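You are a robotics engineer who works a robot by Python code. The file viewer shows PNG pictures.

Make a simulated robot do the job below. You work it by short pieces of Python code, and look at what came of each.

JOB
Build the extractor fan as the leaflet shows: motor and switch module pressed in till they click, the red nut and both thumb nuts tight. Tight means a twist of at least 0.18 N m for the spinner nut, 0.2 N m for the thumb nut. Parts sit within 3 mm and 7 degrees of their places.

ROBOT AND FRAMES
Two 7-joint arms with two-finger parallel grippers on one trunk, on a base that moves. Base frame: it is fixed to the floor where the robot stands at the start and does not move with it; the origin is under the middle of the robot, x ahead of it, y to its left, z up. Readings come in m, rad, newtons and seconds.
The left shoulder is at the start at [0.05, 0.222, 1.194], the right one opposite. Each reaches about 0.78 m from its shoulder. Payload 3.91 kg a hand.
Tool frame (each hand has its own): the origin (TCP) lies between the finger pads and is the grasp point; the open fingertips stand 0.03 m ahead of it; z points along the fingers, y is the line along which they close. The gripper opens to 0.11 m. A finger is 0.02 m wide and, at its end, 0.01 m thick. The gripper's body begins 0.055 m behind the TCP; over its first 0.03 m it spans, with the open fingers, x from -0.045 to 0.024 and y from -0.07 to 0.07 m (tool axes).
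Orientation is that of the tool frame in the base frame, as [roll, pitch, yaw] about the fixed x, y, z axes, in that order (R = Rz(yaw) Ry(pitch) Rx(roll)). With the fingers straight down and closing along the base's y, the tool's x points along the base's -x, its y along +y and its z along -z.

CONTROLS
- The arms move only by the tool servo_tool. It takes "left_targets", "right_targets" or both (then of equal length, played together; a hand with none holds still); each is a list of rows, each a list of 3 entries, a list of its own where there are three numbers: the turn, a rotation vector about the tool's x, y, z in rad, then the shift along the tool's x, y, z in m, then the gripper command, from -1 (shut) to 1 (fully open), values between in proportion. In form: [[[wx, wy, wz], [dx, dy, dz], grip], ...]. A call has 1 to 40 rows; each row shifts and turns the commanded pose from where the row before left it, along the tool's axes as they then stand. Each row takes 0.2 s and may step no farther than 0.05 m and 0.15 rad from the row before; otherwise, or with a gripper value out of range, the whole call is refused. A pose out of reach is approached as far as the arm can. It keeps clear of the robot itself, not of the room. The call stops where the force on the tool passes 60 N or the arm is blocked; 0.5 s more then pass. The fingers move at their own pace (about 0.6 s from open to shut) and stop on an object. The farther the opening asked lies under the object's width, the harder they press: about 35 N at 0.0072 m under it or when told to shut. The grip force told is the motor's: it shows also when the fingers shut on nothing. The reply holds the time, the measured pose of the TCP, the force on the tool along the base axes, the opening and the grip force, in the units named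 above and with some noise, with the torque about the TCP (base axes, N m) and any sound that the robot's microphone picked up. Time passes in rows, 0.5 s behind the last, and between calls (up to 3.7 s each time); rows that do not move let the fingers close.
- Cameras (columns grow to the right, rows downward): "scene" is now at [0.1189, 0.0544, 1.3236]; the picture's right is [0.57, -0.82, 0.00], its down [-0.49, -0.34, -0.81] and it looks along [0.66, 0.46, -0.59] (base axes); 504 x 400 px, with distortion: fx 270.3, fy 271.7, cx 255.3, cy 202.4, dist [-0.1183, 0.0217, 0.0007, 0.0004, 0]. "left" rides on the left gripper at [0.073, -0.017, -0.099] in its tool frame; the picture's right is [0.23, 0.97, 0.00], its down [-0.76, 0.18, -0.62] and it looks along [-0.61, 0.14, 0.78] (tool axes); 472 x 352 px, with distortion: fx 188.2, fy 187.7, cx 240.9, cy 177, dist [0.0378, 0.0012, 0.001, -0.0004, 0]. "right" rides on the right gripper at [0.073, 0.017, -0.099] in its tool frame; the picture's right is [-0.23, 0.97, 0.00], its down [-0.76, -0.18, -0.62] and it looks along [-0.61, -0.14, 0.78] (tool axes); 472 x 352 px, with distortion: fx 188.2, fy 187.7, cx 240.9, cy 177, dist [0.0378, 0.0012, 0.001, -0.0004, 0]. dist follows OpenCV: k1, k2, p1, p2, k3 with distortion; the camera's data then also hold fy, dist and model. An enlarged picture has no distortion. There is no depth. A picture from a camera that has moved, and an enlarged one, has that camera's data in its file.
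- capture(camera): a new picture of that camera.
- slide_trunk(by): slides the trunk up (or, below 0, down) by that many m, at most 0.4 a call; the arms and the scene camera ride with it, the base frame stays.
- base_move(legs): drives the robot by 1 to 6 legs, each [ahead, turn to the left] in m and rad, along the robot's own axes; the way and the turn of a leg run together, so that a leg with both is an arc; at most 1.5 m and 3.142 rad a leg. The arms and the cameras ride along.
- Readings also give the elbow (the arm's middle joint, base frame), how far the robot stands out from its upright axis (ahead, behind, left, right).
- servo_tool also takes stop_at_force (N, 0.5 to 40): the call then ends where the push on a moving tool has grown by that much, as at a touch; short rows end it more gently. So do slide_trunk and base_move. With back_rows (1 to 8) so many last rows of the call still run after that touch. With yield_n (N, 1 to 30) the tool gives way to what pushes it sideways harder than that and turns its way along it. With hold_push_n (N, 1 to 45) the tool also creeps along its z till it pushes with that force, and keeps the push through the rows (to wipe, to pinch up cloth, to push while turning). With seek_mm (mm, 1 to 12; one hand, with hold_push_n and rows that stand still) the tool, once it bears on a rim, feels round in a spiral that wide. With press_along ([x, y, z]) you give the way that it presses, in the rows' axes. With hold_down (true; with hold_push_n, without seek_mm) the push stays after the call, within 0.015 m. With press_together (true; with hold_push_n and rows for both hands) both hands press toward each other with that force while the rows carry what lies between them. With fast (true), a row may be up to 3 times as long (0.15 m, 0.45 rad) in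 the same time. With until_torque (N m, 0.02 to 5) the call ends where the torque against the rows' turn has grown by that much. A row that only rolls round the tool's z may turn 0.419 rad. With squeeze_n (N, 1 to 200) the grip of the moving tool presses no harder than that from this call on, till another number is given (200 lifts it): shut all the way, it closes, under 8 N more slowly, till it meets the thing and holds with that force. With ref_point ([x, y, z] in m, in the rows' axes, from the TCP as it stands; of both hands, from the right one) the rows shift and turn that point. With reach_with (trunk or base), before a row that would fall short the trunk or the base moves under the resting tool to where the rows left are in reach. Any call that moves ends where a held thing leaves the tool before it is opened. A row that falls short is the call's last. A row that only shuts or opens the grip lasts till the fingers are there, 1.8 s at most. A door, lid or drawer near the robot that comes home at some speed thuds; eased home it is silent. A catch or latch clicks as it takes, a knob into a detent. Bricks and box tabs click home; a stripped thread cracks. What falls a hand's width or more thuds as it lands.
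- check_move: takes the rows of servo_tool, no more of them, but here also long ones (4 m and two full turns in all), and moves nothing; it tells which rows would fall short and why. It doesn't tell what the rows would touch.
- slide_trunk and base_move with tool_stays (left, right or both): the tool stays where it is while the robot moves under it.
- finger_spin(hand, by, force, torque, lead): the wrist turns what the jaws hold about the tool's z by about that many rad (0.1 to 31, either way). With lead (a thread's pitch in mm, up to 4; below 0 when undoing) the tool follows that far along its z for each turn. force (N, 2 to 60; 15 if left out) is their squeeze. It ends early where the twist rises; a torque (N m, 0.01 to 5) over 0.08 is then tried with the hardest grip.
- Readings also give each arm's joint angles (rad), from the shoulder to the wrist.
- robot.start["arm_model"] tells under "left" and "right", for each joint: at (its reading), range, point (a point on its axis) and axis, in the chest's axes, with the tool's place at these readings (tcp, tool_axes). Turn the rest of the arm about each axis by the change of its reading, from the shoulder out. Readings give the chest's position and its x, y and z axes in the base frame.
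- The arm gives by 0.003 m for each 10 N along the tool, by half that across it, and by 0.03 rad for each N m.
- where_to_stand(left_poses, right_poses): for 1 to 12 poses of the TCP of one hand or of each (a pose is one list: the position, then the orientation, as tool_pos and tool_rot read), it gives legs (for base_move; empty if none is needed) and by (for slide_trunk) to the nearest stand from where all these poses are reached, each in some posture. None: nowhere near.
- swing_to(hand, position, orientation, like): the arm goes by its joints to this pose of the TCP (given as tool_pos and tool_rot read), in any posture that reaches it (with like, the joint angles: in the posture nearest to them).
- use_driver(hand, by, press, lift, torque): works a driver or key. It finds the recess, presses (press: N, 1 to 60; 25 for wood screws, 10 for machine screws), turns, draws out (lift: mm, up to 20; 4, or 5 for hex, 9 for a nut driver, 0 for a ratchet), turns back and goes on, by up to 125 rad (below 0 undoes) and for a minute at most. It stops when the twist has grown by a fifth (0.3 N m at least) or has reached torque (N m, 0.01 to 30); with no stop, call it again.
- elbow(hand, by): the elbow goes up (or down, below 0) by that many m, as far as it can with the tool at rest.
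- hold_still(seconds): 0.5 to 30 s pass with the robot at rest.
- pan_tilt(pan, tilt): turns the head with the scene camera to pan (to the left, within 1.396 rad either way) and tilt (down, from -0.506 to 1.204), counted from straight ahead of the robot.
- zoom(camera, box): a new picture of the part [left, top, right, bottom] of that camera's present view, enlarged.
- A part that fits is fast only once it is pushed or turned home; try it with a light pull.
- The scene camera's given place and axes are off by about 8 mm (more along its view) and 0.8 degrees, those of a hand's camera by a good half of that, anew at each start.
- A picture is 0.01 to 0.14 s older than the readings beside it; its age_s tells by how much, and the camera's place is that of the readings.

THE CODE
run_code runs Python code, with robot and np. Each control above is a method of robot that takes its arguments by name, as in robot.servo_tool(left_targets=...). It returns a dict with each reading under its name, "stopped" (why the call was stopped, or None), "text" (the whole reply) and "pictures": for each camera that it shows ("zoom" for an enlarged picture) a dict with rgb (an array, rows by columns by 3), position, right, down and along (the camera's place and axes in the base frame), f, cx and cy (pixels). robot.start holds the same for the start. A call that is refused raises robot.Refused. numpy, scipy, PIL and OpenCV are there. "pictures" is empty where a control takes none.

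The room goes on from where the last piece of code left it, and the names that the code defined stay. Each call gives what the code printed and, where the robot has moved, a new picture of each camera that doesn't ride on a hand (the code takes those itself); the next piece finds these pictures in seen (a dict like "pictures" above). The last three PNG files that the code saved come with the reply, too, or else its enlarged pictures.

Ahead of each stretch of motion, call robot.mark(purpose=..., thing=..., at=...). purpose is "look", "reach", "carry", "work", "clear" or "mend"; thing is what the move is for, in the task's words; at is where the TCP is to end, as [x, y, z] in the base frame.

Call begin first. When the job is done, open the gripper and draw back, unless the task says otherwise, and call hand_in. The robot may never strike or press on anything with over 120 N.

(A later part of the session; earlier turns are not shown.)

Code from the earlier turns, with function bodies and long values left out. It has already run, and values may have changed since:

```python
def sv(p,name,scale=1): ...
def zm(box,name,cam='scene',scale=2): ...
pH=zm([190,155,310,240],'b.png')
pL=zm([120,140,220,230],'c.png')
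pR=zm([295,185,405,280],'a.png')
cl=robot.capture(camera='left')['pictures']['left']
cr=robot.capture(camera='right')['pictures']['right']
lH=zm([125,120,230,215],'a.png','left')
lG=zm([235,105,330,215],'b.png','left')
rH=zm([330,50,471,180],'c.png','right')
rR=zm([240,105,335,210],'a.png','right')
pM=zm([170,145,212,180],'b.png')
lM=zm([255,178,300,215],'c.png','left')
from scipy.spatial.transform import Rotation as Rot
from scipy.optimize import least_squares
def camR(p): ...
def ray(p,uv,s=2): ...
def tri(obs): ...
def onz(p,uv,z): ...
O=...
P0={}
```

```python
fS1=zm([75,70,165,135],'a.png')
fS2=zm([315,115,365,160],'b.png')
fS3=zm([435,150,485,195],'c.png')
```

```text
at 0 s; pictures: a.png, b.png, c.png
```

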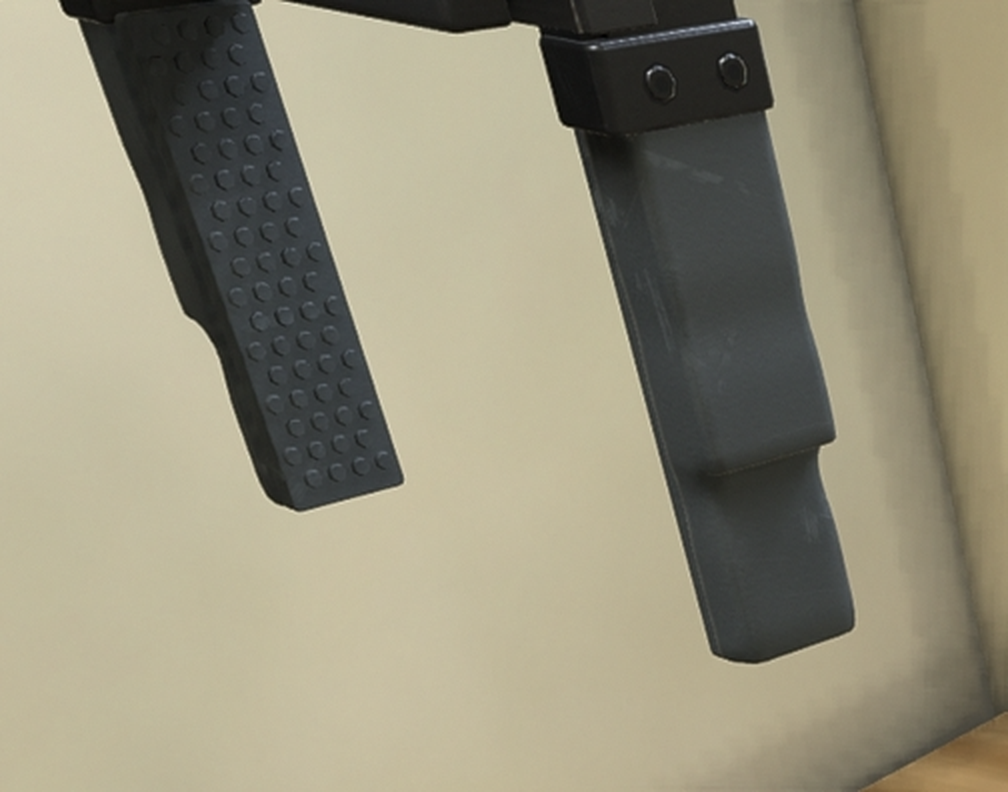

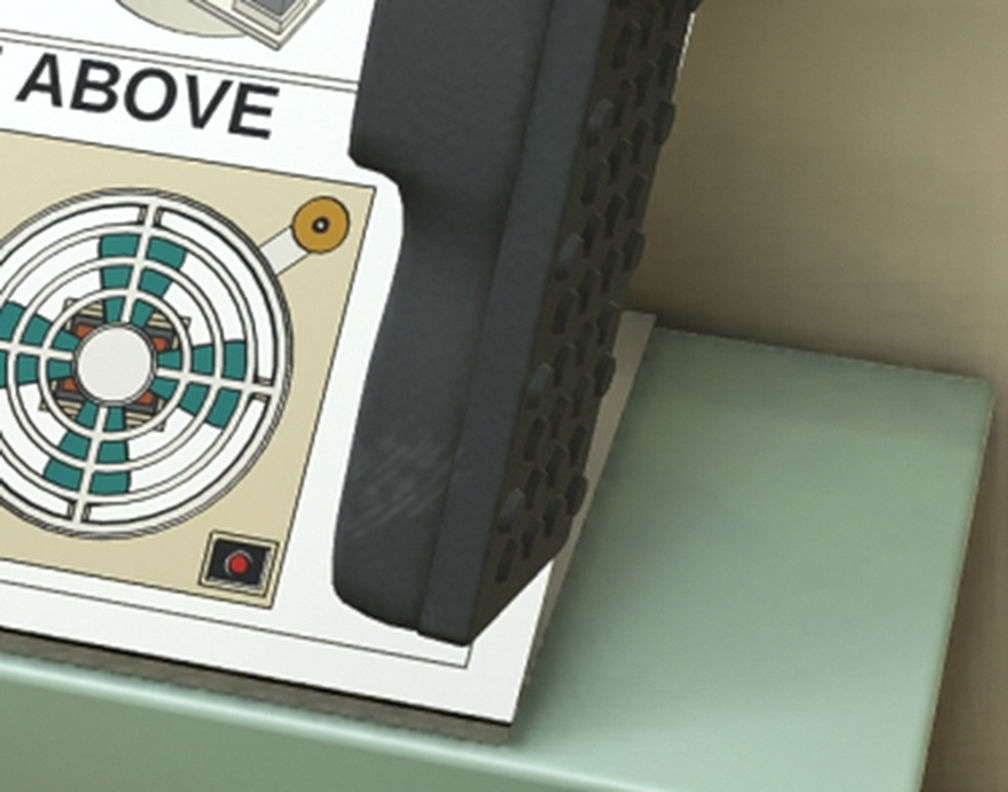

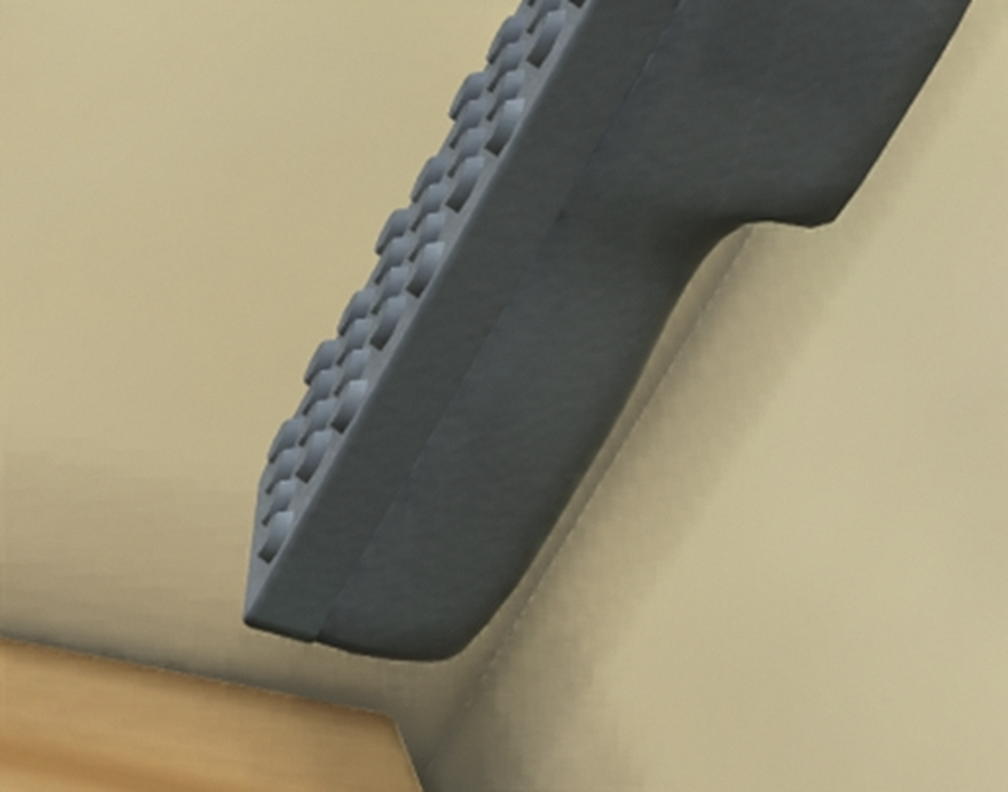

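```python
fL1=zm([115,105,185,165],'a.png','left')
fL2=zm([285,140,355,200],'b.png','left')
```

```text
at 0 s; pictures: a.png, b.png
```

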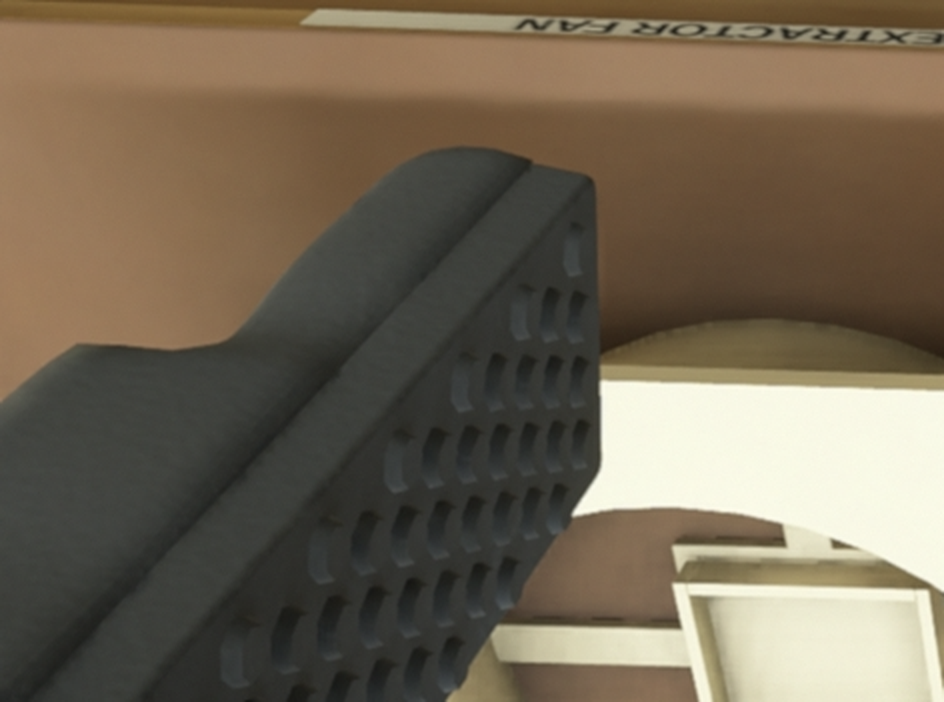

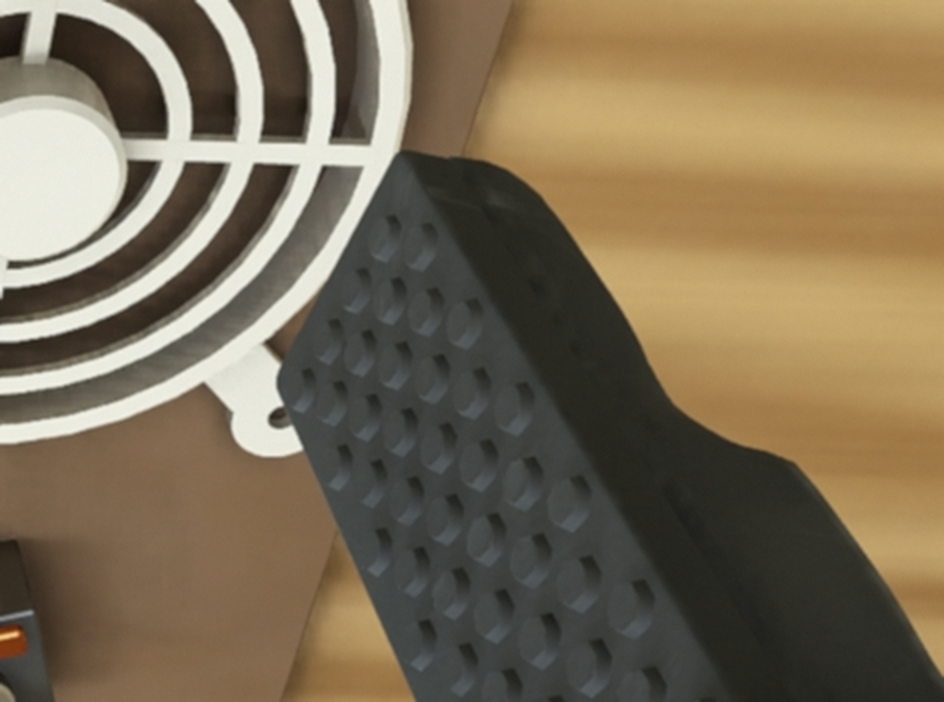

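```python
fR1=zm([125,140,195,200],'a.png','right')
fR2=zm([295,105,365,165],'b.png','right')
```

```text
at 0 s; pictures: a.png, b.png
```

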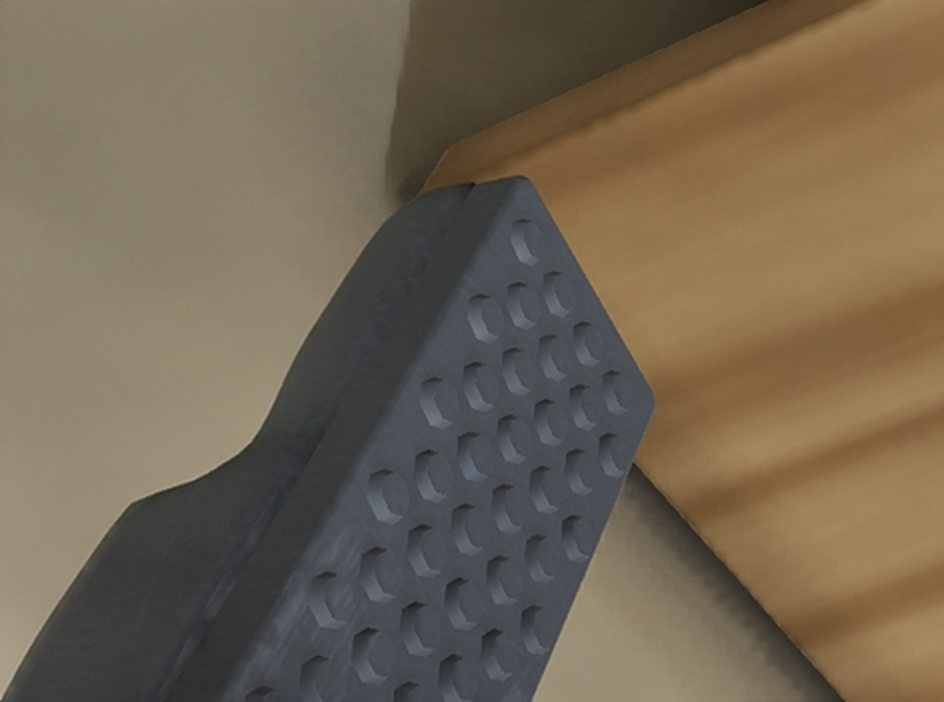

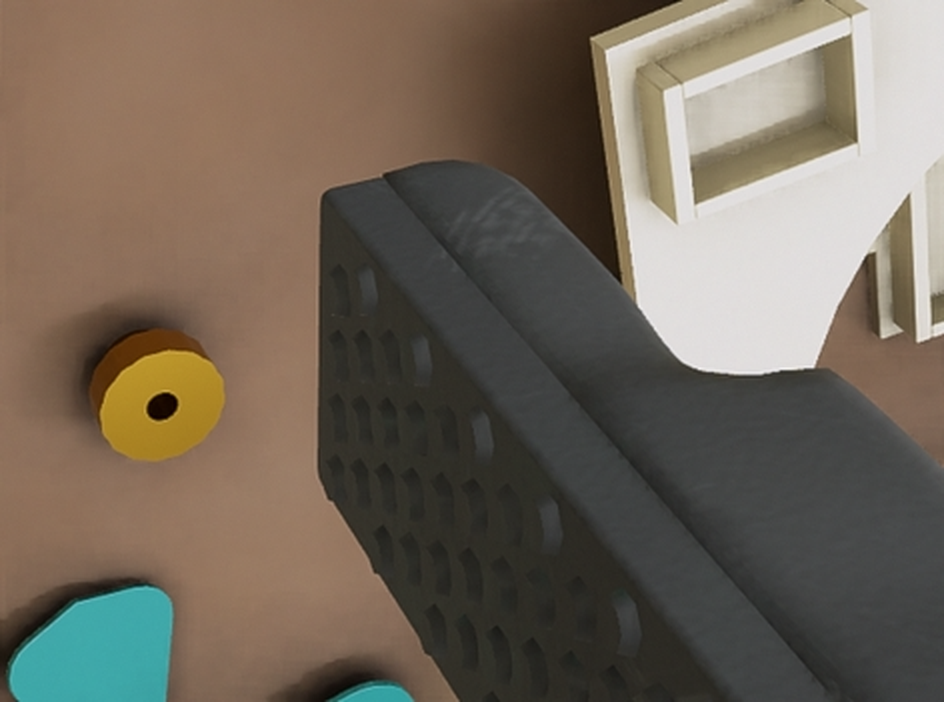

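```python
def orth(M):
    U,_,Vt=np.linalg.svd(M); return U@Vt
MNT={'left':(np.array([0.073,-0.0171,-0.099]),orth(np.array([[0.2283,0.9736,0],[-0.7624,0.1790,-0.6218],[-0.6054,0.1417,0.7832]]).T)),
     'right':(np.array([0.073,0.0171,-0.099]),orth(np.array([[-0.2283,0.9736,0],[-0.7624,-0.1790,-0.6218],[-0.6054,-0.1417,0.7832]]).T))}
for p in (pH,pL,pR,pM,fS1,fS2,fS3): p['cam']='scene'
for p in (lH,lG,lM,fL1,fL2,cl): p['cam']='left'
for p in (rH,rR,fR1,fR2,cr): p['cam']='right'
def toolpose(p):
    t,M=MNT[p['cam']]; R=camR(p)@M.T; return np.array(p['position'])-R@t,R
CAL={c:np.zeros(6) for c in ('scene','left','right')}
def cpose(p,cal=None):
    c=(cal or CAL)[p['cam']]; R=camR(p); return np.array(p['position'])+R@c[:3], R@Rot.from_rotvec(c[3:]).as_matrix()
def proj(p,X,cal=None,s=2):
    o,R=cpose(p,cal); q=(np.asarray(X)-o)@R
    u=p['f']*q[...,0]/q[...,2]+p['cx']; v=p['f']*q[...,1]/q[...,2]+p['cy']
    return np.stack([(u+0.5)*s-0.5,(v+0.5)*s-0.5],-1)
def ray(p,uv,s=2):
    u=(uv[0]+0.5)/s-0.5; v=(uv[1]+0.5)/s-0.5
    o,R=cpose(p); d=R@np.array([(u-p['cx'])/p['f'],(v-p['cy'])/p['f'],1.0]); return o,d/np.linalg.norm(d)
TL=toolpose(cl);TR=toolpose(cr);print(TL,TR)
# finger corners: (picture, toolpose, sx, sy, uv)
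F=[(fL1,TL,1,-1,(595,177)),(fL1,TL,-1,-1,(600,470)),(fL2,TL,1,1,(401,150)),(fL2,TL,-1,1,(274,383)),
   (fR1,TR,1,-1,(526,174)),(fR1,TR,-1,-1,(657,403)),(fR2,TR,1,1,(322,192)),(fR2,TR,-1,1,(318,480)),
   (fS1,TL,1,1,(299,512)),(fS1,TL,-1,1,(405,484)),(fS1,TL,1,-1,(711,655)),
   (fS2,TR,1,1,(469,647)),(fS2,TR,-1,1,(564,547)),(fS3,TR,1,-1,(243,625))]
for p,T,sx,sy,uv in F: print(proj(p,T[0]+T[1]@np.array([sx*0.01,sy*0.055,0.03])),uv,p['f'])
keys=list(O.keys())
def unpack(x):
    cal={'scene':x[0:6],'left':x[6:12],'right':x[12:18]}
    return cal,x[18:21],{k:x[21+3*i:24+3*i] for i,k in enumerate(keys)}
def res(x):
    cal,fg,P=unpack(x);r=[]
    for k in keys:
        for p,uv in O[k]:
            sg=1.5*max(1,p['f']/1200)*(3 if k in('red','m_tip','studN_tip','studN_base','studF_base') else 1)
            r+=list((proj(p,P[k],cal)-uv)/sg)
    for p,T,sx,sy,uv in F:
        sg=(3 if p['cam']!='scene' else 2*p['f']*0.0007/0.4)
        r+=list((proj(p,T[0]+T[1]@np.array([sx*fg[0],sy*(0.055+fg[1]),fg[2]]),cal)-uv)/sg)
    r+=list(cal['scene']/np.array([.006,.006,.01,.01,.01,.01]))
    for c in('left','right'): r+=list(cal[c]/np.array([.003,.003,.005,.006,.006,.006]))
    r+=list((fg-np.array([0.01,0.0005,0.03]))/np.array([.001,.0007,.0007]))
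    for grp in (['NL','NR','FL','studN_base','studF_base'],['ms_FL','ms_FR','ms_NL'],['ss_NL','ss_NR','ss_FR','ss_FL'],['matFR','matNL','matFL','m_bNL','m_bNR'],['gholeN','gholeF'],['tn1','tn2'],['m_tNL','m_tNR','m_tFR','m_tFL']):
        zs=np.array([P[k][2] for k in grp]); r+=list((zs-zs.mean())/0.0004)
    return np.array(r)
x0=np.r_[np.zeros(18),0.01,0.0005,0.03,np.concatenate([P0[k] for k in keys])]
sol=least_squares(res,x0,x_scale=0.001,loss='soft_l1')
cal,fg,P=unpack(sol.x);print(sol.cost,len(sol.fun),np.abs(sol.fun).max());print(cal,fg)
cov=np.linalg.inv(sol.jac.T@sol.jac);print(np.sqrt(np.diag(cov))[:27])
for k in keys: print(k,P[k],[np.round(proj(p,P[k],cal)-uv,1) for p,uv in O[k]])
for p,T,sx,sy,uv in F: print(proj(p,T[0]+T[1]@np.array([sx*fg[0],sy*(0.055+fg[1]),fg[2]]),cal)-uv)
```

```text
(array([0.3434, 0.466 , 1.1922]), array([[-1.    , -0.0005, -0.0008],
       [-0.0005,  1.    ,  0.0001],
       [ 0.0008,  0.0001, -1.    ]])) (array([0.3981, 0.0648, 1.2105]), array([[-1.    , -0.0004,  0.001 ],
       [-0.0004,  1.    ,  0.0008],
       [-0.001 ,  0.0008, -1.    ]]))
[677.6818 198.0006] (595, 177) 1105.4
[678.7854 482.4867] (600, 470) 1105.4
[378.8099 149.1401] (401, 150) 1099.6
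[255.015  378.0647] (274, 383) 1099.6
[585.0224 148.7917] (526, 174) 1102.5
[709.1438 378.3201] (657, 403) 1102.5
[286.3688 198.6741] (322, 192) 1103.9
[285.2667 482.7741] (318, 480) 1103.9
[382.8004 664.6193] (299, 512) 1303.4
[489.7867 631.6896] (405, 484) 1303.4
[781.3736 809.6164] (711, 655) 1303.4
[577.975  924.7863] (469, 647) 2256.2
[679.0616 806.259 ] (564, 547) 2256.2
[341.9655 907.9795] (243, 625) 2159.5
19.913309757875957 210 2.246172754548033
{'scene': array([ 0.002 ,  0.0135,  0.0021, -0.0158,  0.0177, -0.0071]), 'left': array([0.0007, 0.0013, 0.0063, 0.0121, 0.0052, 0.0025]), 'right': array([ 0.001 , -0.0019,  0.0056, -0.0033, -0.0007,  0.0058])} [0.0097 0.0009 0.0298]
[0.001  0.0012 0.0008 0.003  0.0021 0.0015 0.0006 0.0008 0.0009 0.0043 0.0035 0.0015 0.0004 0.0007 0.0009 0.0038 0.0021 0.0015 0.0001 0.0003 0.0007
 0.0013 0.001  0.0013 0.0014 0.0007 0.0014]
NL [0.4585 0.4415 0.9315] [array([-1. , -0.3]), array([-0.8,  2. ]), array([-0.5, -1.2])]
NR [0.4976 0.244  0.9316] [array([-0.6, -0.3]), array([-0.8,  0.1])]
FL [0.655  0.4805 0.9316] [array([-2.4,  0.3]), array([-0.1,  0.2]), array([-0.9,  0.7])]
studN_tip [0.4825 0.4245 0.952 ] [array([-0.2,  0.8]), array([-0.3, -0.2]), array([0.6, 1. ])]
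studN_base [0.4828 0.4249 0.9316] [array([ 1.1, -0.3]), array([1.4, 0. ]), array([-0.9, -1.2])]
studF_base [0.6705 0.2997 0.9316] [array([0.6, 0. ]), array([ 0.7, -0.5])]
ms_FL [0.5941 0.3937 0.8731] [array([-0. , -0.7]), array([-0.2, -0.2]), array([-0.1, -0.3])]
ms_FR [0.6045 0.3401 0.8734] [array([0.6, 0.4]), array([ 2., -1.]), array([-0.3,  0.8])]
ms_NL [0.5483 0.3852 0.873 ] [array([-0.8,  0.4]), array([ 0.7, -0.3])]
ss_NL [0.4945 0.2795 0.9445] [array([0.8, 0.4]), array([ 1.2, -0.1])]
ss_NR [0.5008 0.2491 0.9445] [array([ 0.9, -0.2]), array([ 0.7, -0.7])]
ss_FR [0.5248 0.2535 0.9446] [array([0.2, 0.9]), array([0.8, 0.6])]
ss_FL [0.5178 0.2821 0.9445] [array([-1.4, -0.6]), array([-2.6,  0.1])]
fanhole [0.699  0.1764 0.8851] [array([0.4, 0.1]), array([ 0.5, -0.1])]
tn1 [0.5774 0.1816 0.8814] [array([-0.1,  0.1]), array([0. , 0.1])]
tn2 [0.5094 0.1294 0.8814] [array([ 0.1, -0.1]), array([ 0.1, -0.1])]
red [0.5336 0.0986 0.8812] [array([2.3, 0.5]), array([ 3.8, -1. ])]
swbtn [0.7491 0.0685 0.8904] [array([0.1, 0. ]), array([ 0.1, -0.1])]
matFR [0.8177 0.0419 0.8595] [array([-0. ,  0.7]), array([0.4, 0.8])]
matNL [0.3735 0.6881 0.8594] [array([ 0.5, -0.2]), array([ 0.4, -0.5])]
matFL [0.6765 0.7483 0.8593] [array([-1.2, -0.4]), array([-1.6,  0.3])]
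gholeN [0.4234 0.5117 0.8648] [array([ 0.4, -0.1]), array([ 0.4, -0.3])]
gholeF [0.548  0.6976 0.8647] [array([ 0.4, -0.7]), array([ 0.2, -0.9])]
gknob [0.4848 0.6028 0.8913] [array([-0.3,  0.3]), array([-0.3,  0.4])]
m_tip [0.6321 0.6447 0.9295] [array([-1.9,  2.3]), array([-0.5,  1. ])]
m_tNL [0.6035 0.6512 0.8866] [array([1.2, 0.3]), array([ 0.4, -0.2])]
m_tNR [0.6228 0.6173 0.8865] [array([-2.9,  0.2]), array([-0.8,  0.6])]
m_tFR [0.6635 0.64   0.8866] [array([0.4, 0.7]), array([0.2, 0.1])]
m_tFL [0.6442 0.6745 0.8866] [array([ 1.1, -1.6]), array([ 0.3, -0.6])]
m_bNL [0.6031 0.6515 0.8594] [array([0.3, 0. ]), array([ 0.1, -0.1])]
m_bNR [0.6224 0.617  0.8595] [array([0.8, 0.5]), array([ 0.3, -0.1])]
[-0.5372 -0.4897]
[ 0.8923 -0.3583]
[-0.5941  0.4668]
[0.4635 0.4425]
[-0.3698 -0.9938]
[-0.229  -1.3779]
[-0.3432  1.1394]
[0.763  1.0301]
[-1.7229  2.0694]
[-0.0174  1.0648]
[1.0596 4.3951]
[-0.9448 -1.8397]
[ 4.7453 -7.3919]
[-2.7111  0.0914]
at 0 s; pictures: none, as the robot has not moved
```

```python
import cv2
CAL={k:v.copy() for k,v in cal.items()}; FG=fg.copy(); P1={k:v.copy() for k,v in P.items()}
def rayd(p,uv):
    K=np.array([[p['f'],0,p['cx']],[0,p['fy'],p['cy']],[0,0,1]])
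    q=cv2.undistortPointsIter(np.array([[uv]],float),K,np.array(p['dist']),None,None,(3,100,1e-9))[0,0]
    o,R=cpose(p); d=R@np.array([q[0],q[1],1]); return o,d/np.linalg.norm(d)
def onzd(p,uv,z):
    o,d=rayd(p,uv); return o+d*(z-o[2])/d[2]
s0=robot.start['pictures']['scene']; s0['cam']='scene'
sv(s0,'a.png',2)
a=np.arctan2(*(P1['FL']-P1['NL'])[[1,0]]);print(np.degrees(a))
n=np.array([np.cos(a),np.sin(a),0]);t=np.array([-np.sin(a),np.cos(a),0])
for nm,uv,z in [('tNL',(66,191),0.855),('tFL',(165,130),0.855),('tNR',(499,334),0.855),('tFR',(457,187),0.855),('legL',(143,318),0),('wallL',(122,340),0),('doorL',(100,372),0),('boxR',(355,195),0.857),('boxL',(203,162),0.857)]:
    X=onzd(s0,uv,z);print(nm,X,X@n,X@t)
for k in ('fanhole','tn1','tn2','red','swbtn','gknob','m_tip','studN_tip','studF_base'): print(k,P1[k]@n,P1[k]@t)
# leaflet plane rough
for uv in [(201,130),(365,165),(208,132),(226,37)]:
    o,d=rayd(s0,uv)
    for nn in (0.81,0.85,0.9): 
        X=o+d*(nn-o@n)/(d@n); print(uv,nn,X@t,X[2])
def pose(p,yaw): return [float(p[0]),float(p[1]),float(p[2]),np.pi,0,float(np.pi+yaw)]
HC=(P1['NR']+P1['FL'])/2
Lp=[pose([0.632,0.645,0.90],0.51),pose([0.632,0.645,1.0],0.51),pose([HC[0],HC[1],0.905],a),pose([0.485,0.603,0.905],a+0.78),pose([HC[0],HC[1],0.98],a-0.78)]
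Rp=[pose([0.749,0.068,0.905],a),pose([0.749,0.068,1.0],a),pose([0.51,0.266,0.98],a),pose([HC[0],HC[1],0.94],a),pose([0.6705,0.2997,0.98],a),pose([0.4828,0.425,0.98],a),pose([0.509,0.129,0.9],a)]
print(robot.where_to_stand(left_poses=Lp,right_poses=Rp)['text'])
```

```text
11.214152116286272
tNL [0.3288 0.8926 0.855 ] 0.4961326075505474 0.8115643742226564
tFL [0.8253 1.0005 0.855 ] 1.004135096345965 0.8208530419360357
tNR [ 0.5463 -0.2183  0.855 ] 0.4934002047676807 -0.3203855522456507
tFR [ 1.0784 -0.1219  0.855 ] 1.0341421891378346 -0.329262589474348
legL [0.3934 0.9233 0.    ] 0.5653983932026182 0.8291615644706469
wallL [0.2504 0.9124 0.    ] 0.4230488978620206 0.8462565512984884
doorL [0.0907 0.8665 0.    ] 0.25751562414995777 0.8323150127072341
boxR [0.8178 0.1574 0.857 ] 0.832751128845785 -0.004643193678672931
boxL [0.7036 0.657  0.857 ] 0.8179467870178553 0.5076699729591858
fanhole 0.7199295664567259 0.03714745745690598
tn1 0.6016789329981352 0.06586443019394449
tn2 0.5248078056124366 0.027900679043597613
red 0.5425829824031589 -0.007052595559953098
swbtn 0.7480984677829106 -0.07846498561258664
gknob 0.5927298649145054 0.4970242251850285
m_tip 0.745416507122127 0.509510814609285
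studN_tip 0.5558038855878484 0.32259301185602457
studF_base 0.7159682444091036 0.16360773156765274
(201, 130) 0.81 0.49713549833736287 0.9786955143627007
(201, 130) 0.85 0.524544096772269 0.9593402124405048
(201, 130) 0.9 0.558804844815902 0.9351460850377598
(365, 165) 0.81 -0.007688996704606201 0.9704972225690258
(365, 165) 0.85 -0.009642368695785997 0.9506650856208863
(365, 165) 0.9 -0.012084083684760735 0.9258749144357117
(208, 132) 0.81 0.4713959910652963 0.976155771542363
(208, 132) 0.85 0.497307509507597 0.956652751246132
(208, 132) 0.9 0.5296969075604732 0.9322739758758433
(226, 37) 0.81 0.3951300949394013 1.24846686274486
(226, 37) 0.85 0.41660578071399185 1.2448021987191944
(226, 37) 0.9 0.4434503879322302 1.2402213686871122
legs: [[0.0, 0.927], [0.375, 0.0], [0.0, -0.927]]
by: 0.0
at 0 s; pictures: scene, a.png
```

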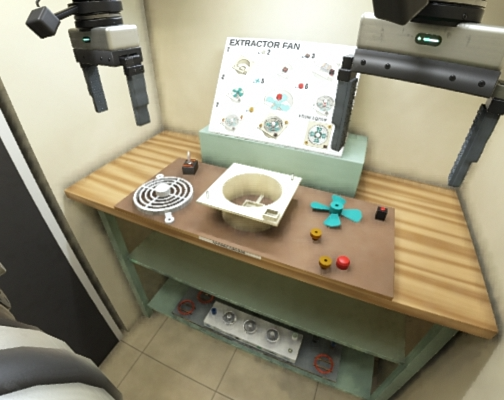

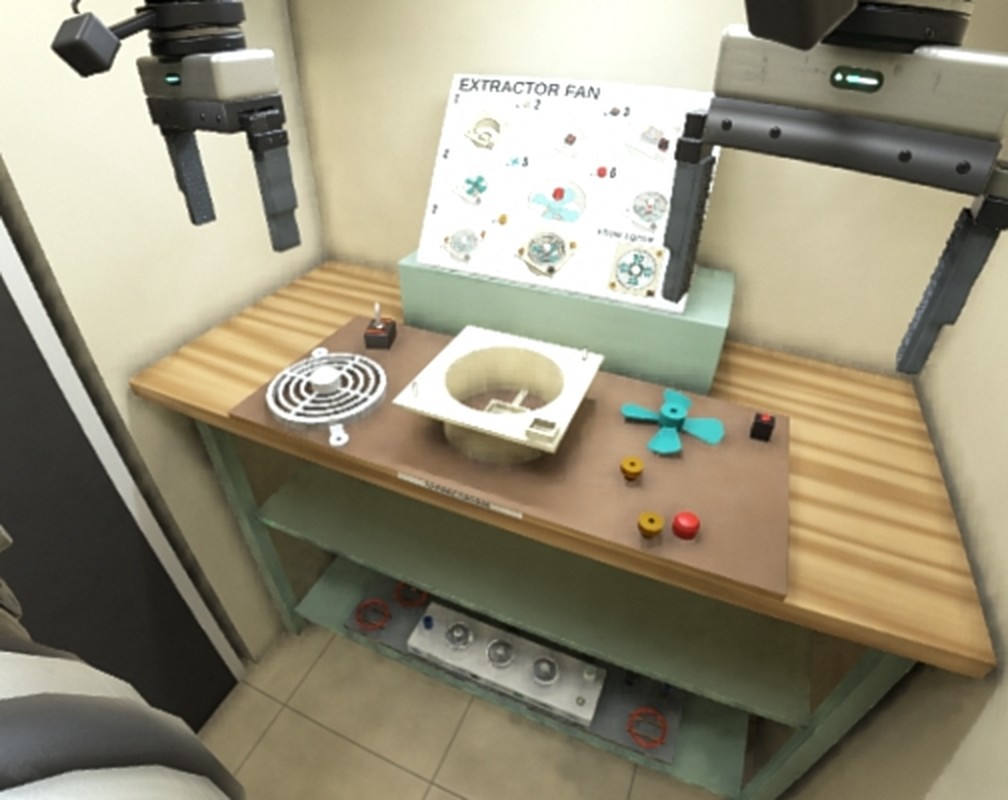

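```python
AM=robot.start['arm_model']
def fk(hand,q):
    m=AM[hand];R=np.eye(3);tt=np.zeros(3);pts=[]
    for i in range(7):
        ax=np.array(m['axis'][i]);ax=ax/np.linalg.norm(ax);pt=np.array(m['point'][i])
        pts.append(R@pt+tt)
        Ri=Rot.from_rotvec(ax*(q[i]-m['at'][i])).as_matrix()
        tt=tt+R@(pt-Ri@pt);R=R@Ri
    return R@np.array(m['tcp'])+tt,R@orth(np.array(m['tool_axes']).T),np.array(pts)
LAST=dict(robot.start)
def upd(r):
    for k,v in r.items():
        if k!='pictures': LAST[k]=v
    return r
def rpy2R(r): return Rot.from_euler('xyz',r).as_matrix()
def cur(h): return np.array(LAST[h+'_tool_pos']),rpy2R(LAST[h+'_tool_rot'])
def Rz(a): return Rot.from_rotvec([0,0,a]).as_matrix()
D0=np.diag([-1.,1,-1])
def down(yaw): return Rz(yaw)@D0
def yawof(R): return np.arctan2(-R[1,0],-R[0,0])
def g(w): return float(np.clip(2*w/0.11-1,-1,1))
GR={'left':1.0,'right':1.0}
CMD={'left':(np.array([0.3440,0.4653,1.1932]),down(0)),'right':(np.array([0.3982,0.0651,1.2100]),down(0))}
def dense(poses,rad):
    # poses: list of (p,R); rounded corners
    ps=[np.array(p,float) for p,_ in poses];Rs=[R for _,R in poses];N=len(ps)
    def at(u):
        i=min(int(u),N-2);f=u-i
        return ps[i]+(ps[i+1]-ps[i])*f, Rs[i]@Rot.from_rotvec(Rot.from_matrix(Rs[i].T@Rs[i+1]).as_rotvec()*f).as_matrix()
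    L=[max(np.linalg.norm(ps[i+1]-ps[i]),1e-6) for i in range(N-1)]
    out=[];u0=0
    for i in range(1,N):
        if i<N-1:
            fa=min(rad/L[i-1],0.5);fb=min(rad/L[i],0.5)
        else: fa=0
        for u in np.linspace(u0,i-fa,60): out.append(at(u))
        if i<N-1:
            A,RA=at(i-fa);B,RB=at(i+fb)
            ra=Rot.from_matrix(Rs[i].T@RA).as_rotvec();rb=Rot.from_matrix(Rs[i].T@RB).as_rotvec()
            for s in np.linspace(0,1,40)[1:-1]:
                out.append(((1-s)**2*A+2*s*(1-s)*ps[i]+s*s*B,Rs[i]@Rot.from_rotvec((1-s)**2*ra+s*s*rb).as_matrix()))
            u0=i+fb
    return out
def sample(poses,v=0.04,w=0.12,rad=0.04,nrows=None):
    d=dense(poses,rad)
    P_=np.array([p for p,_ in d]);Q=Rot.from_matrix(np.array([R for _,R in d]))
    ds=np.maximum(np.linalg.norm(np.diff(P_,axis=0),axis=1)/v,(Q[:-1].inv()*Q[1:]).magnitude()/w)+1e-9
    S=np.r_[0,np.cumsum(ds)]
    def prof(nn):
        k=np.arange(nn)+0.5; return np.minimum(1,np.minimum(k/2.0,(nn-k)/3.0))
    nn=2
    while prof(nn).sum()<S[-1]: nn+=1
    if nrows: nn=max(nn,nrows)
    s=np.cumsum(prof(nn));s=np.minimum(s/s[-1]*S[-1],S[-1])
    from scipy.spatial.transform import Slerp
    Rr=Slerp(S,Q)(s).as_matrix()
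    return [(np.array([np.interp(x,S,P_[:,j]) for j in range(3)]),Rr[i]) for i,x in enumerate(s)]
def torows(start,seq,grips):
    rows=[];p,R=start
    for (p2,R2),gg in zip(seq,grips):
        rows.append([[float(x) for x in Rot.from_matrix(R.T@R2).as_rotvec()],[float(x) for x in R.T@(p2-p)],float(gg)]);p,R=p2,R2
    return rows
def plan(h,poses,grip=None,gfrom=0.0,**kw):
    seq=sample([CMD[h]]+list(poses),**kw);nn=len(seq)
    gs=[GR[h] if (grip is None or i<gfrom*nn) else grip for i in range(nn)]
    return torows(CMD[h],seq,gs),seq
def brief(r,hs=('left','right')):
    print('t',r.get('time'),'stopped:',r['stopped'])
    for h in hs:
        p,R=cur(h)
        print(h,p,'yaw %.2f'%np.degrees(yawof(R)),'z',R[:,2],'err mm',np.round((p-CMD[h][0])*1000,1),'F',LAST[h+'_wrist_force'],'M',LAST[h+'_moment'],'open',LAST[h+'_opening'],'gf',LAST[h+'_gripper_force'],'q',LAST[h+'_joint angles'],'elb',LAST[h+'_elbow'])
    for k,v in r.items():
        if k not in robot.start: print('  *',k,':',v)
def move(left=None,right=None,gl=None,gr=None,opts={},gfrom=0.0,**kw):
    T={h:(p,gg) for h,p,gg in (('left',left,gl),('right',right,gr)) if p is not None}
    nn=max(len(plan(h,p,gg,**kw)[0]) for h,(p,gg) in T.items());kw=dict(kw);kw['nrows']=nn
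    rows={h:plan(h,p,gg,gfrom=gfrom,**kw)[0] for h,(p,gg) in T.items()}
    r=upd(robot.servo_tool(**{h+'_targets':v for h,v in rows.items()},**opts))
    for h,(p,gg) in T.items():
        CMD[h]=(np.array(p[-1][0],float),p[-1][1]) if not r['stopped'] else cur(h)
        if gg is not None: GR[h]=gg
    brief(r,tuple(T));return r
def fl(x): return [float(v) for v in x]
rows,seq=plan('left',[(np.array([0.41,0.26,1.12]),down(0.2))],g(0.07))
print(len(rows));print(robot.check_move(left_targets=rows)['text'])
for h in ('left','right'): print(fk(h,LAST[h+'_joint angles'])[0]+LAST['chest position'])
```

```text
9
every row is in reach
[0.3436 0.4652 1.1935]
[0.3981 0.0651 1.2096]
at 0 s; pictures: scene
```

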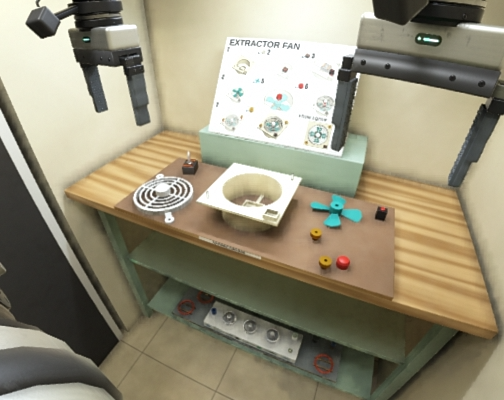

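```python
def zm(box,name=None,cam='scene',scale=2):
    r=robot.zoom(camera=cam,box=[int(round(b)) for b in box])
    p=r['pictures']['zoom'];p['cam']=cam
    if name: sv(p,name,scale)
    return p
def tri2(obs):
    A=np.zeros((2,2));b=np.zeros(2)
    for p,uv in obs:
        o,d=ray(p,uv);d=d[:2]/np.linalg.norm(d[:2]);Pm=np.eye(2)-np.outer(d,d);A+=Pm;b+=Pm@o[:2]
    return np.linalg.solve(A,b)
for o in ([(pL,(797,200)),(lM,(389,570))],[(pL,(773,5)),(lM,(414,700))]):
    X=tri2(o);print(X@n[:2],X@t[:2])
X=tri2([(pR,(553,5)),(rR,(549,700))]);print(X@n[:2],X@t[:2])
pSw=zm([362,197,402,229],'a.png')
pFan=zm([306,190,366,232],'b.png')
pN=zm([308,244,358,280],'c.png')
```

```text
0.8255230091479115 0.5166723331129601
0.8242806731648883 0.5163971169314733
0.8597654937314616 -0.006231822728960858
at 0 s; pictures: a.png, b.png, c.png
```

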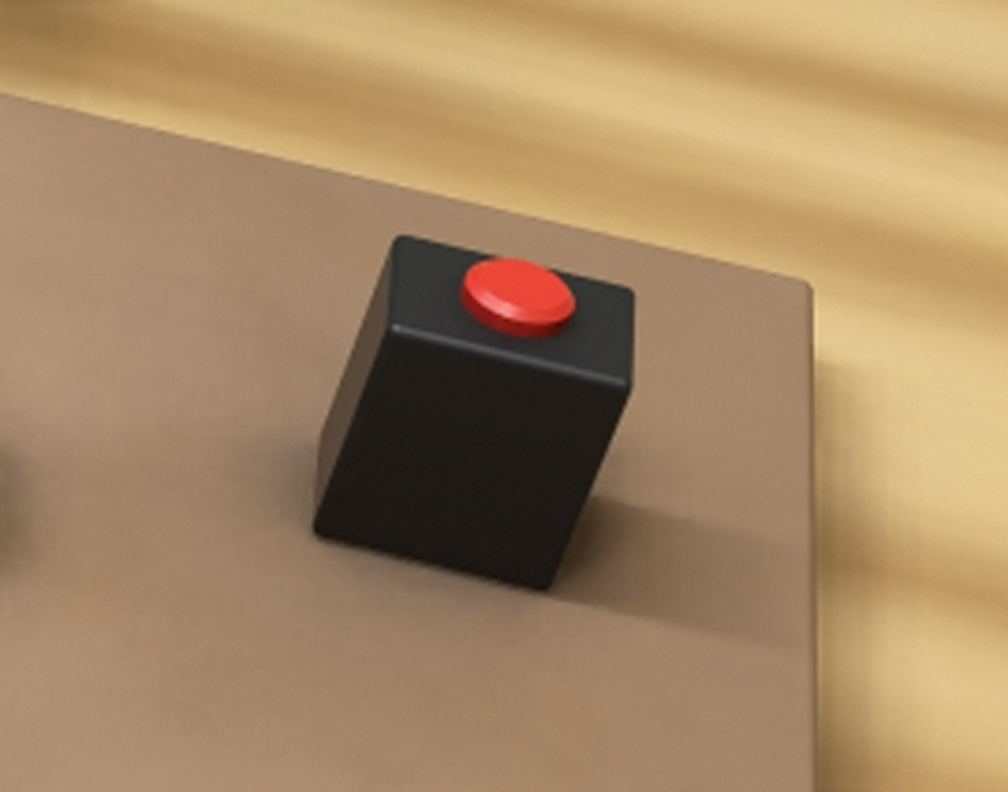

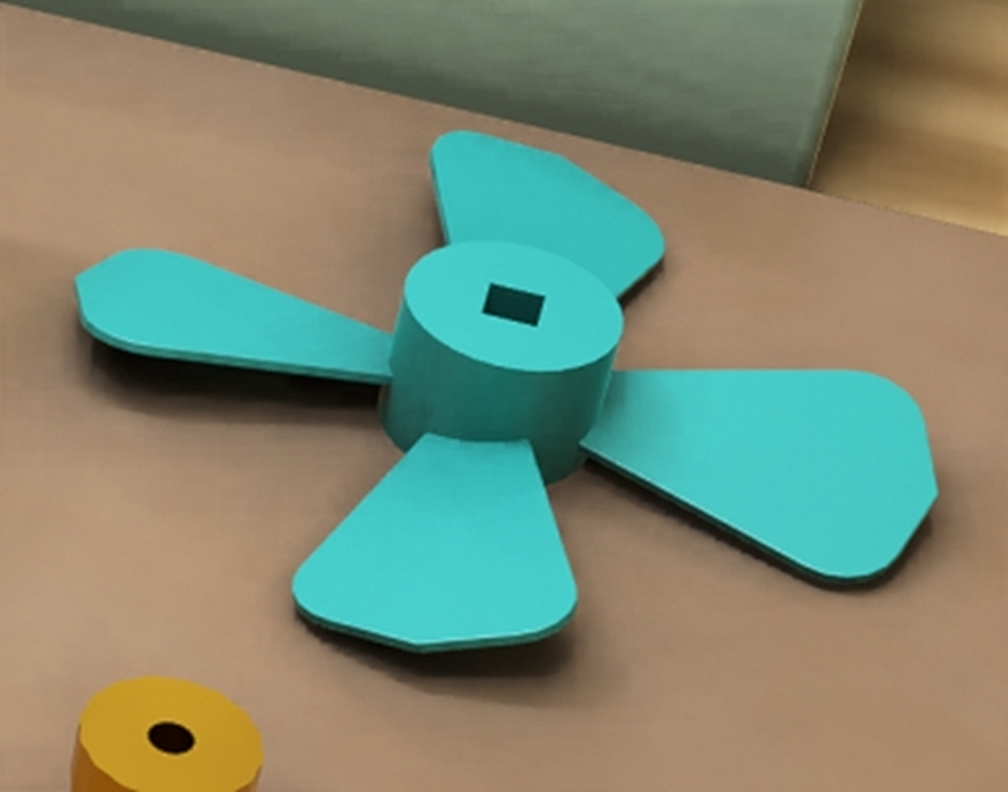

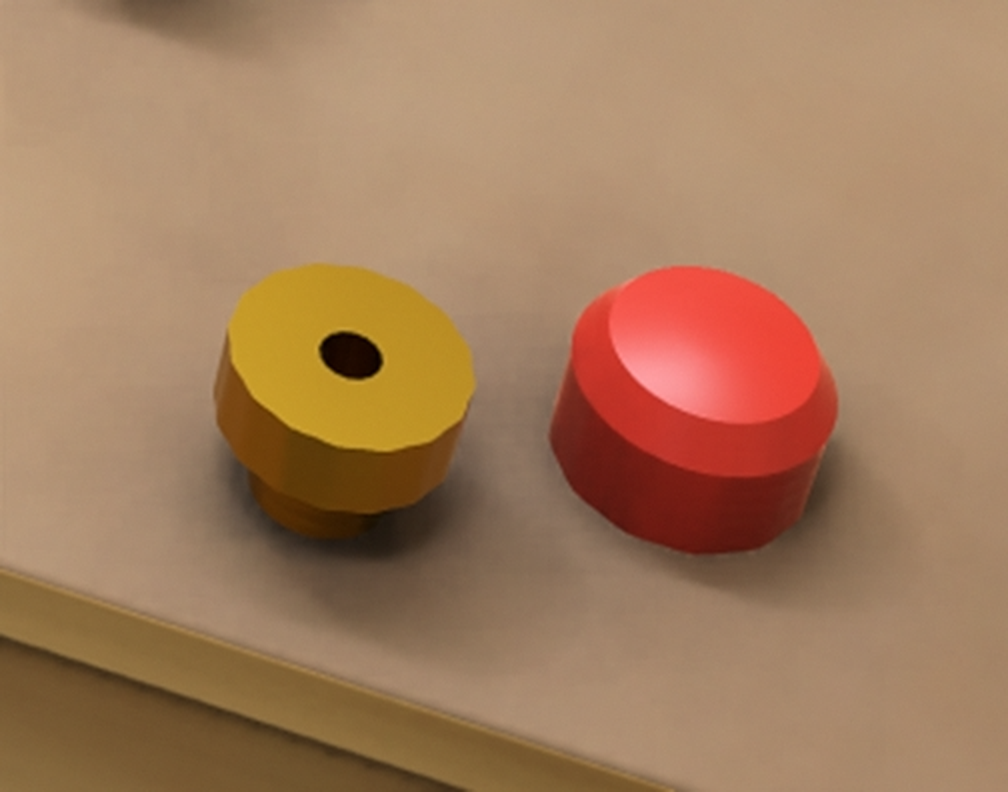

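```python
ZM=0.8595
a1=onz(pSw,(313,533),ZM);a2=onz(pSw,(551,590),ZM);print('switch base',a1,a2,np.linalg.norm(a1-a2),np.degrees(np.arctan2(*(a1-a2)[[1,0]])))
for z in (0.887,0.888,0.889,0.89): print(z,[onz(pSw,uv,z) for uv in [(391,327),(630,386),(636,289),(396,234)]])
hs=[onz(pFan,uv,0.8851) for uv in [(483,316),(539,327),(546,293),(490,283)]];print(hs,[np.linalg.norm(hs[i]-hs[i-1]) for i in range(4)])
def circ(pts):
    pts=np.array(pts)[:,:2];A=np.c_[2*pts,np.ones(len(pts))];s=np.linalg.lstsq(A,(pts**2).sum(1),rcond=None)[0];r=np.sqrt(s[2]+s[0]**2+s[1]**2)
    return s[:2],r,np.round(1000*(np.linalg.norm(pts-s[:2],axis=1)-r),2)
print('hub',circ([onz(pFan,uv,0.8851) for uv in [(405,290),(490,240),(623,322),(540,371)]]))
print('tn',circ([onz(pN,uv,0.8814) for uv in [(229,335),(320,264),(476,380),(380,451)]]))
print('red top',circ([onz(pN,uv,0.8812) for uv in [(610,320),(690,266),(820,370),(745,423)]]))
for z in (0.874,0.876,0.878): print('red sh',z,circ([onz(pN,uv,z) for uv in [(572,345),(620,435),(740,477),(838,400)]]))
print('red bot',circ([onz(pN,uv,ZM) for uv in [(550,435),(575,490),(635,538),(700,554),(765,545),(803,507)]]))
print('tube',circ([onz(pH,uv,0.9316) for uv in [(272,335),(520,194),(777,340),(525,477)]]),HC)
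robot.mark(purpose='reach',thing='motor',at=[0.41,0.26,1.12])
r=move(left=[(np.array([0.41,0.26,1.12]),down(0.2))],gl=g(0.07))
print(r['text'])
```

```text
switch base [0.7367 0.0784 0.8595] [0.742  0.0541 0.8595] 0.024839931235640746 102.28209730672549
0.887 [array([0.7396, 0.0786, 0.887 ]), array([0.7441, 0.0546, 0.887 ]), array([0.7623, 0.0579, 0.887 ]), array([0.7572, 0.0823, 0.887 ])]
0.888 [array([0.7381, 0.0785, 0.888 ]), array([0.7426, 0.0546, 0.888 ]), array([0.7608, 0.0579, 0.888 ]), array([0.7557, 0.0822, 0.888 ])]
0.889 [array([0.7367, 0.0784, 0.889 ]), array([0.7411, 0.0546, 0.889 ]), array([0.7593, 0.0579, 0.889 ]), array([0.7542, 0.0821, 0.889 ])]
0.89 [array([0.7352, 0.0784, 0.89  ]), array([0.7396, 0.0546, 0.89  ]), array([0.7578, 0.0578, 0.89  ]), array([0.7527, 0.0821, 0.89  ])]
[array([0.6927, 0.1791, 0.8851]), array([0.6952, 0.1708, 0.8851]), array([0.7044, 0.173 , 0.8851]), array([0.7018, 0.1813, 0.8851])] [np.float64(0.009289047071610232), np.float64(0.008716476990492007), np.float64(0.009536379700552527), np.float64(0.00878736473751399)]
hub (array([0.6986, 0.1762]), np.float64(0.017062850178300365), array([-0.06,  0.05, -0.06,  0.06]))
tn (array([0.5094, 0.1294]), np.float64(0.012959723486893325), array([ 0.03, -0.03,  0.03, -0.03]))
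red top (array([0.5336, 0.0978]), np.float64(0.010950805708100149), array([ 0.02, -0.02,  0.03, -0.03]))
red sh 0.874 (array([0.5356, 0.0981]), np.float64(0.014054595753159234), array([-0.04,  0.07, -0.06,  0.02]))
red sh 0.876 (array([0.5337, 0.0979]), np.float64(0.013990342346423993), array([-0.04,  0.07, -0.06,  0.02]))
red sh 0.878 (array([0.5318, 0.0976]), np.float64(0.013926088939670053), array([-0.04,  0.07, -0.06,  0.02]))
red bot (array([0.5368, 0.0982]), np.float64(0.0138272755330068), array([ 0.04, -0.11,  0.14, -0.09,  0.02, -0.  ]))
tube (array([0.5771, 0.3625]), np.float64(0.07512419787148061), array([ 0.34, -0.3 ,  0.33, -0.37])) [0.5763 0.3623 0.9316]
t 2.2 stopped: None
left [0.4094 0.2588 1.1202] yaw 11.44 z [ 0.0009 -0.0045 -1.    ] err mm [-0.6 -1.2  0.2] F [-0.8, -0.9, -0.8] M [0.01, -0.01, 0.0] open 0.0701 gf 0.1 q [-0.55, 2.368, 0.614, 1.871, 2.19, -1.306, 0.869] elb [0.177, 0.4218, 1.3774]
  * left joints allow a turn about the tool's z of : [4.014, -2.269]
time: 2.2
left_tool_pos: [0.4094, 0.2588, 1.1202]
left_tool_rot: [-3.137, 0.0, -2.942]
left_wrist_force: [-0.8, -0.9, -0.8]
left_moment: [0.01, -0.01, 0.0]
left_opening: 0.0701
left_gripper_force: 0.1
left_joint angles: [-0.55, 2.368, 0.614, 1.871, 2.19, -1.306, 0.869]
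left_elbow: [0.177, 0.4218, 1.3774]
right_tool_pos: [0.3987, 0.0654, 1.2098]
right_tool_rot: [-3.141, -0.001, 3.141]
right_wrist_force: [-0.2, 0.1, -0.1]
right_moment: [-0.02, 0.02, 0.02]
right_opening: 0.1103
right_gripper_force: 0.1
right_joint angles: [2.176, 0.0, -1.672, 1.265, -0.963, 1.662, -1.88]
right_elbow: [0.295, -0.2041, 1.3587]
left joints allow a turn about the tool's z of: [4.014, -2.269]
trunk travel left (down, up): [-0.436, 0.046]
robot x, y, heading: [-0.0005, -0.0001, 0.002]
stands out: [0.457, 0.293, 0.497, 0.293]
chest position: [-0.0004, 0.0004, 1.1943]
chest axes: [[1.0, 0.0, 0.0], [0.0, 1.0, -0.0001], [0.0, 0.0001, 1.0]]
head pan, tilt: [0.604, 0.632]
at 2 s; pictures: scene
```

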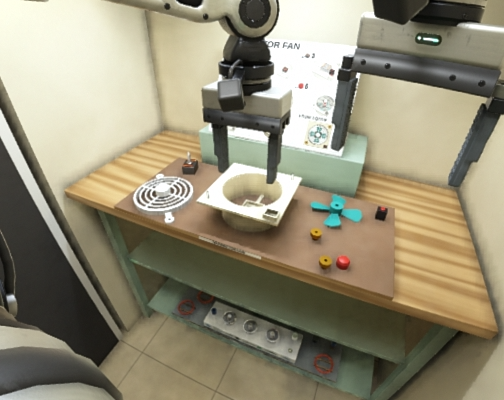

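```python
def cap(cam,name=None,scale=2):
    p=robot.capture(camera=cam)['pictures'][cam];p['cam']=cam
    if name: sv(p,name,scale)
    return p
def projd(p,X):
    o,R=cpose(p);q=(np.atleast_2d(X)-o)@R
    K=np.array([[p['f'],0,p['cx']],[0,p['fy'],p['cy']],[0,0,1]])
    return cv2.projectPoints(q.astype(float),np.zeros(3),np.zeros(3),K,np.array(p['dist'],float))[0][:,0,:]
def look(cam,X,rad,name=None):
    p=cap(cam);o,R=cpose(p);X=np.array(X,float)
    d=(X-o)/np.linalg.norm(X-o);e1=np.cross(R[:,1],d);e1/=np.linalg.norm(e1);e2=np.cross(d,e1)
    uv=projd(p,np.array([X+rad*(np.cos(k)*e1+np.sin(k)*e2) for k in np.linspace(0,2*np.pi,17)]))
    H,W=p['rgb'].shape[:2]
    b=[max(0,uv[:,0].min()),max(0,uv[:,1].min()),min(W-1,uv[:,0].max()),min(H-1,uv[:,1].max())]
    return zm(b,name,cam)
c1=cap('left','a.png')
l1H=look('left',[0.53,0.35,0.92],0.12,'b.png')
l1N=look('left',[0.56,0.14,0.88],0.09,'c.png')
```

```text
at 2 s; pictures: a.png, b.png, c.png
```

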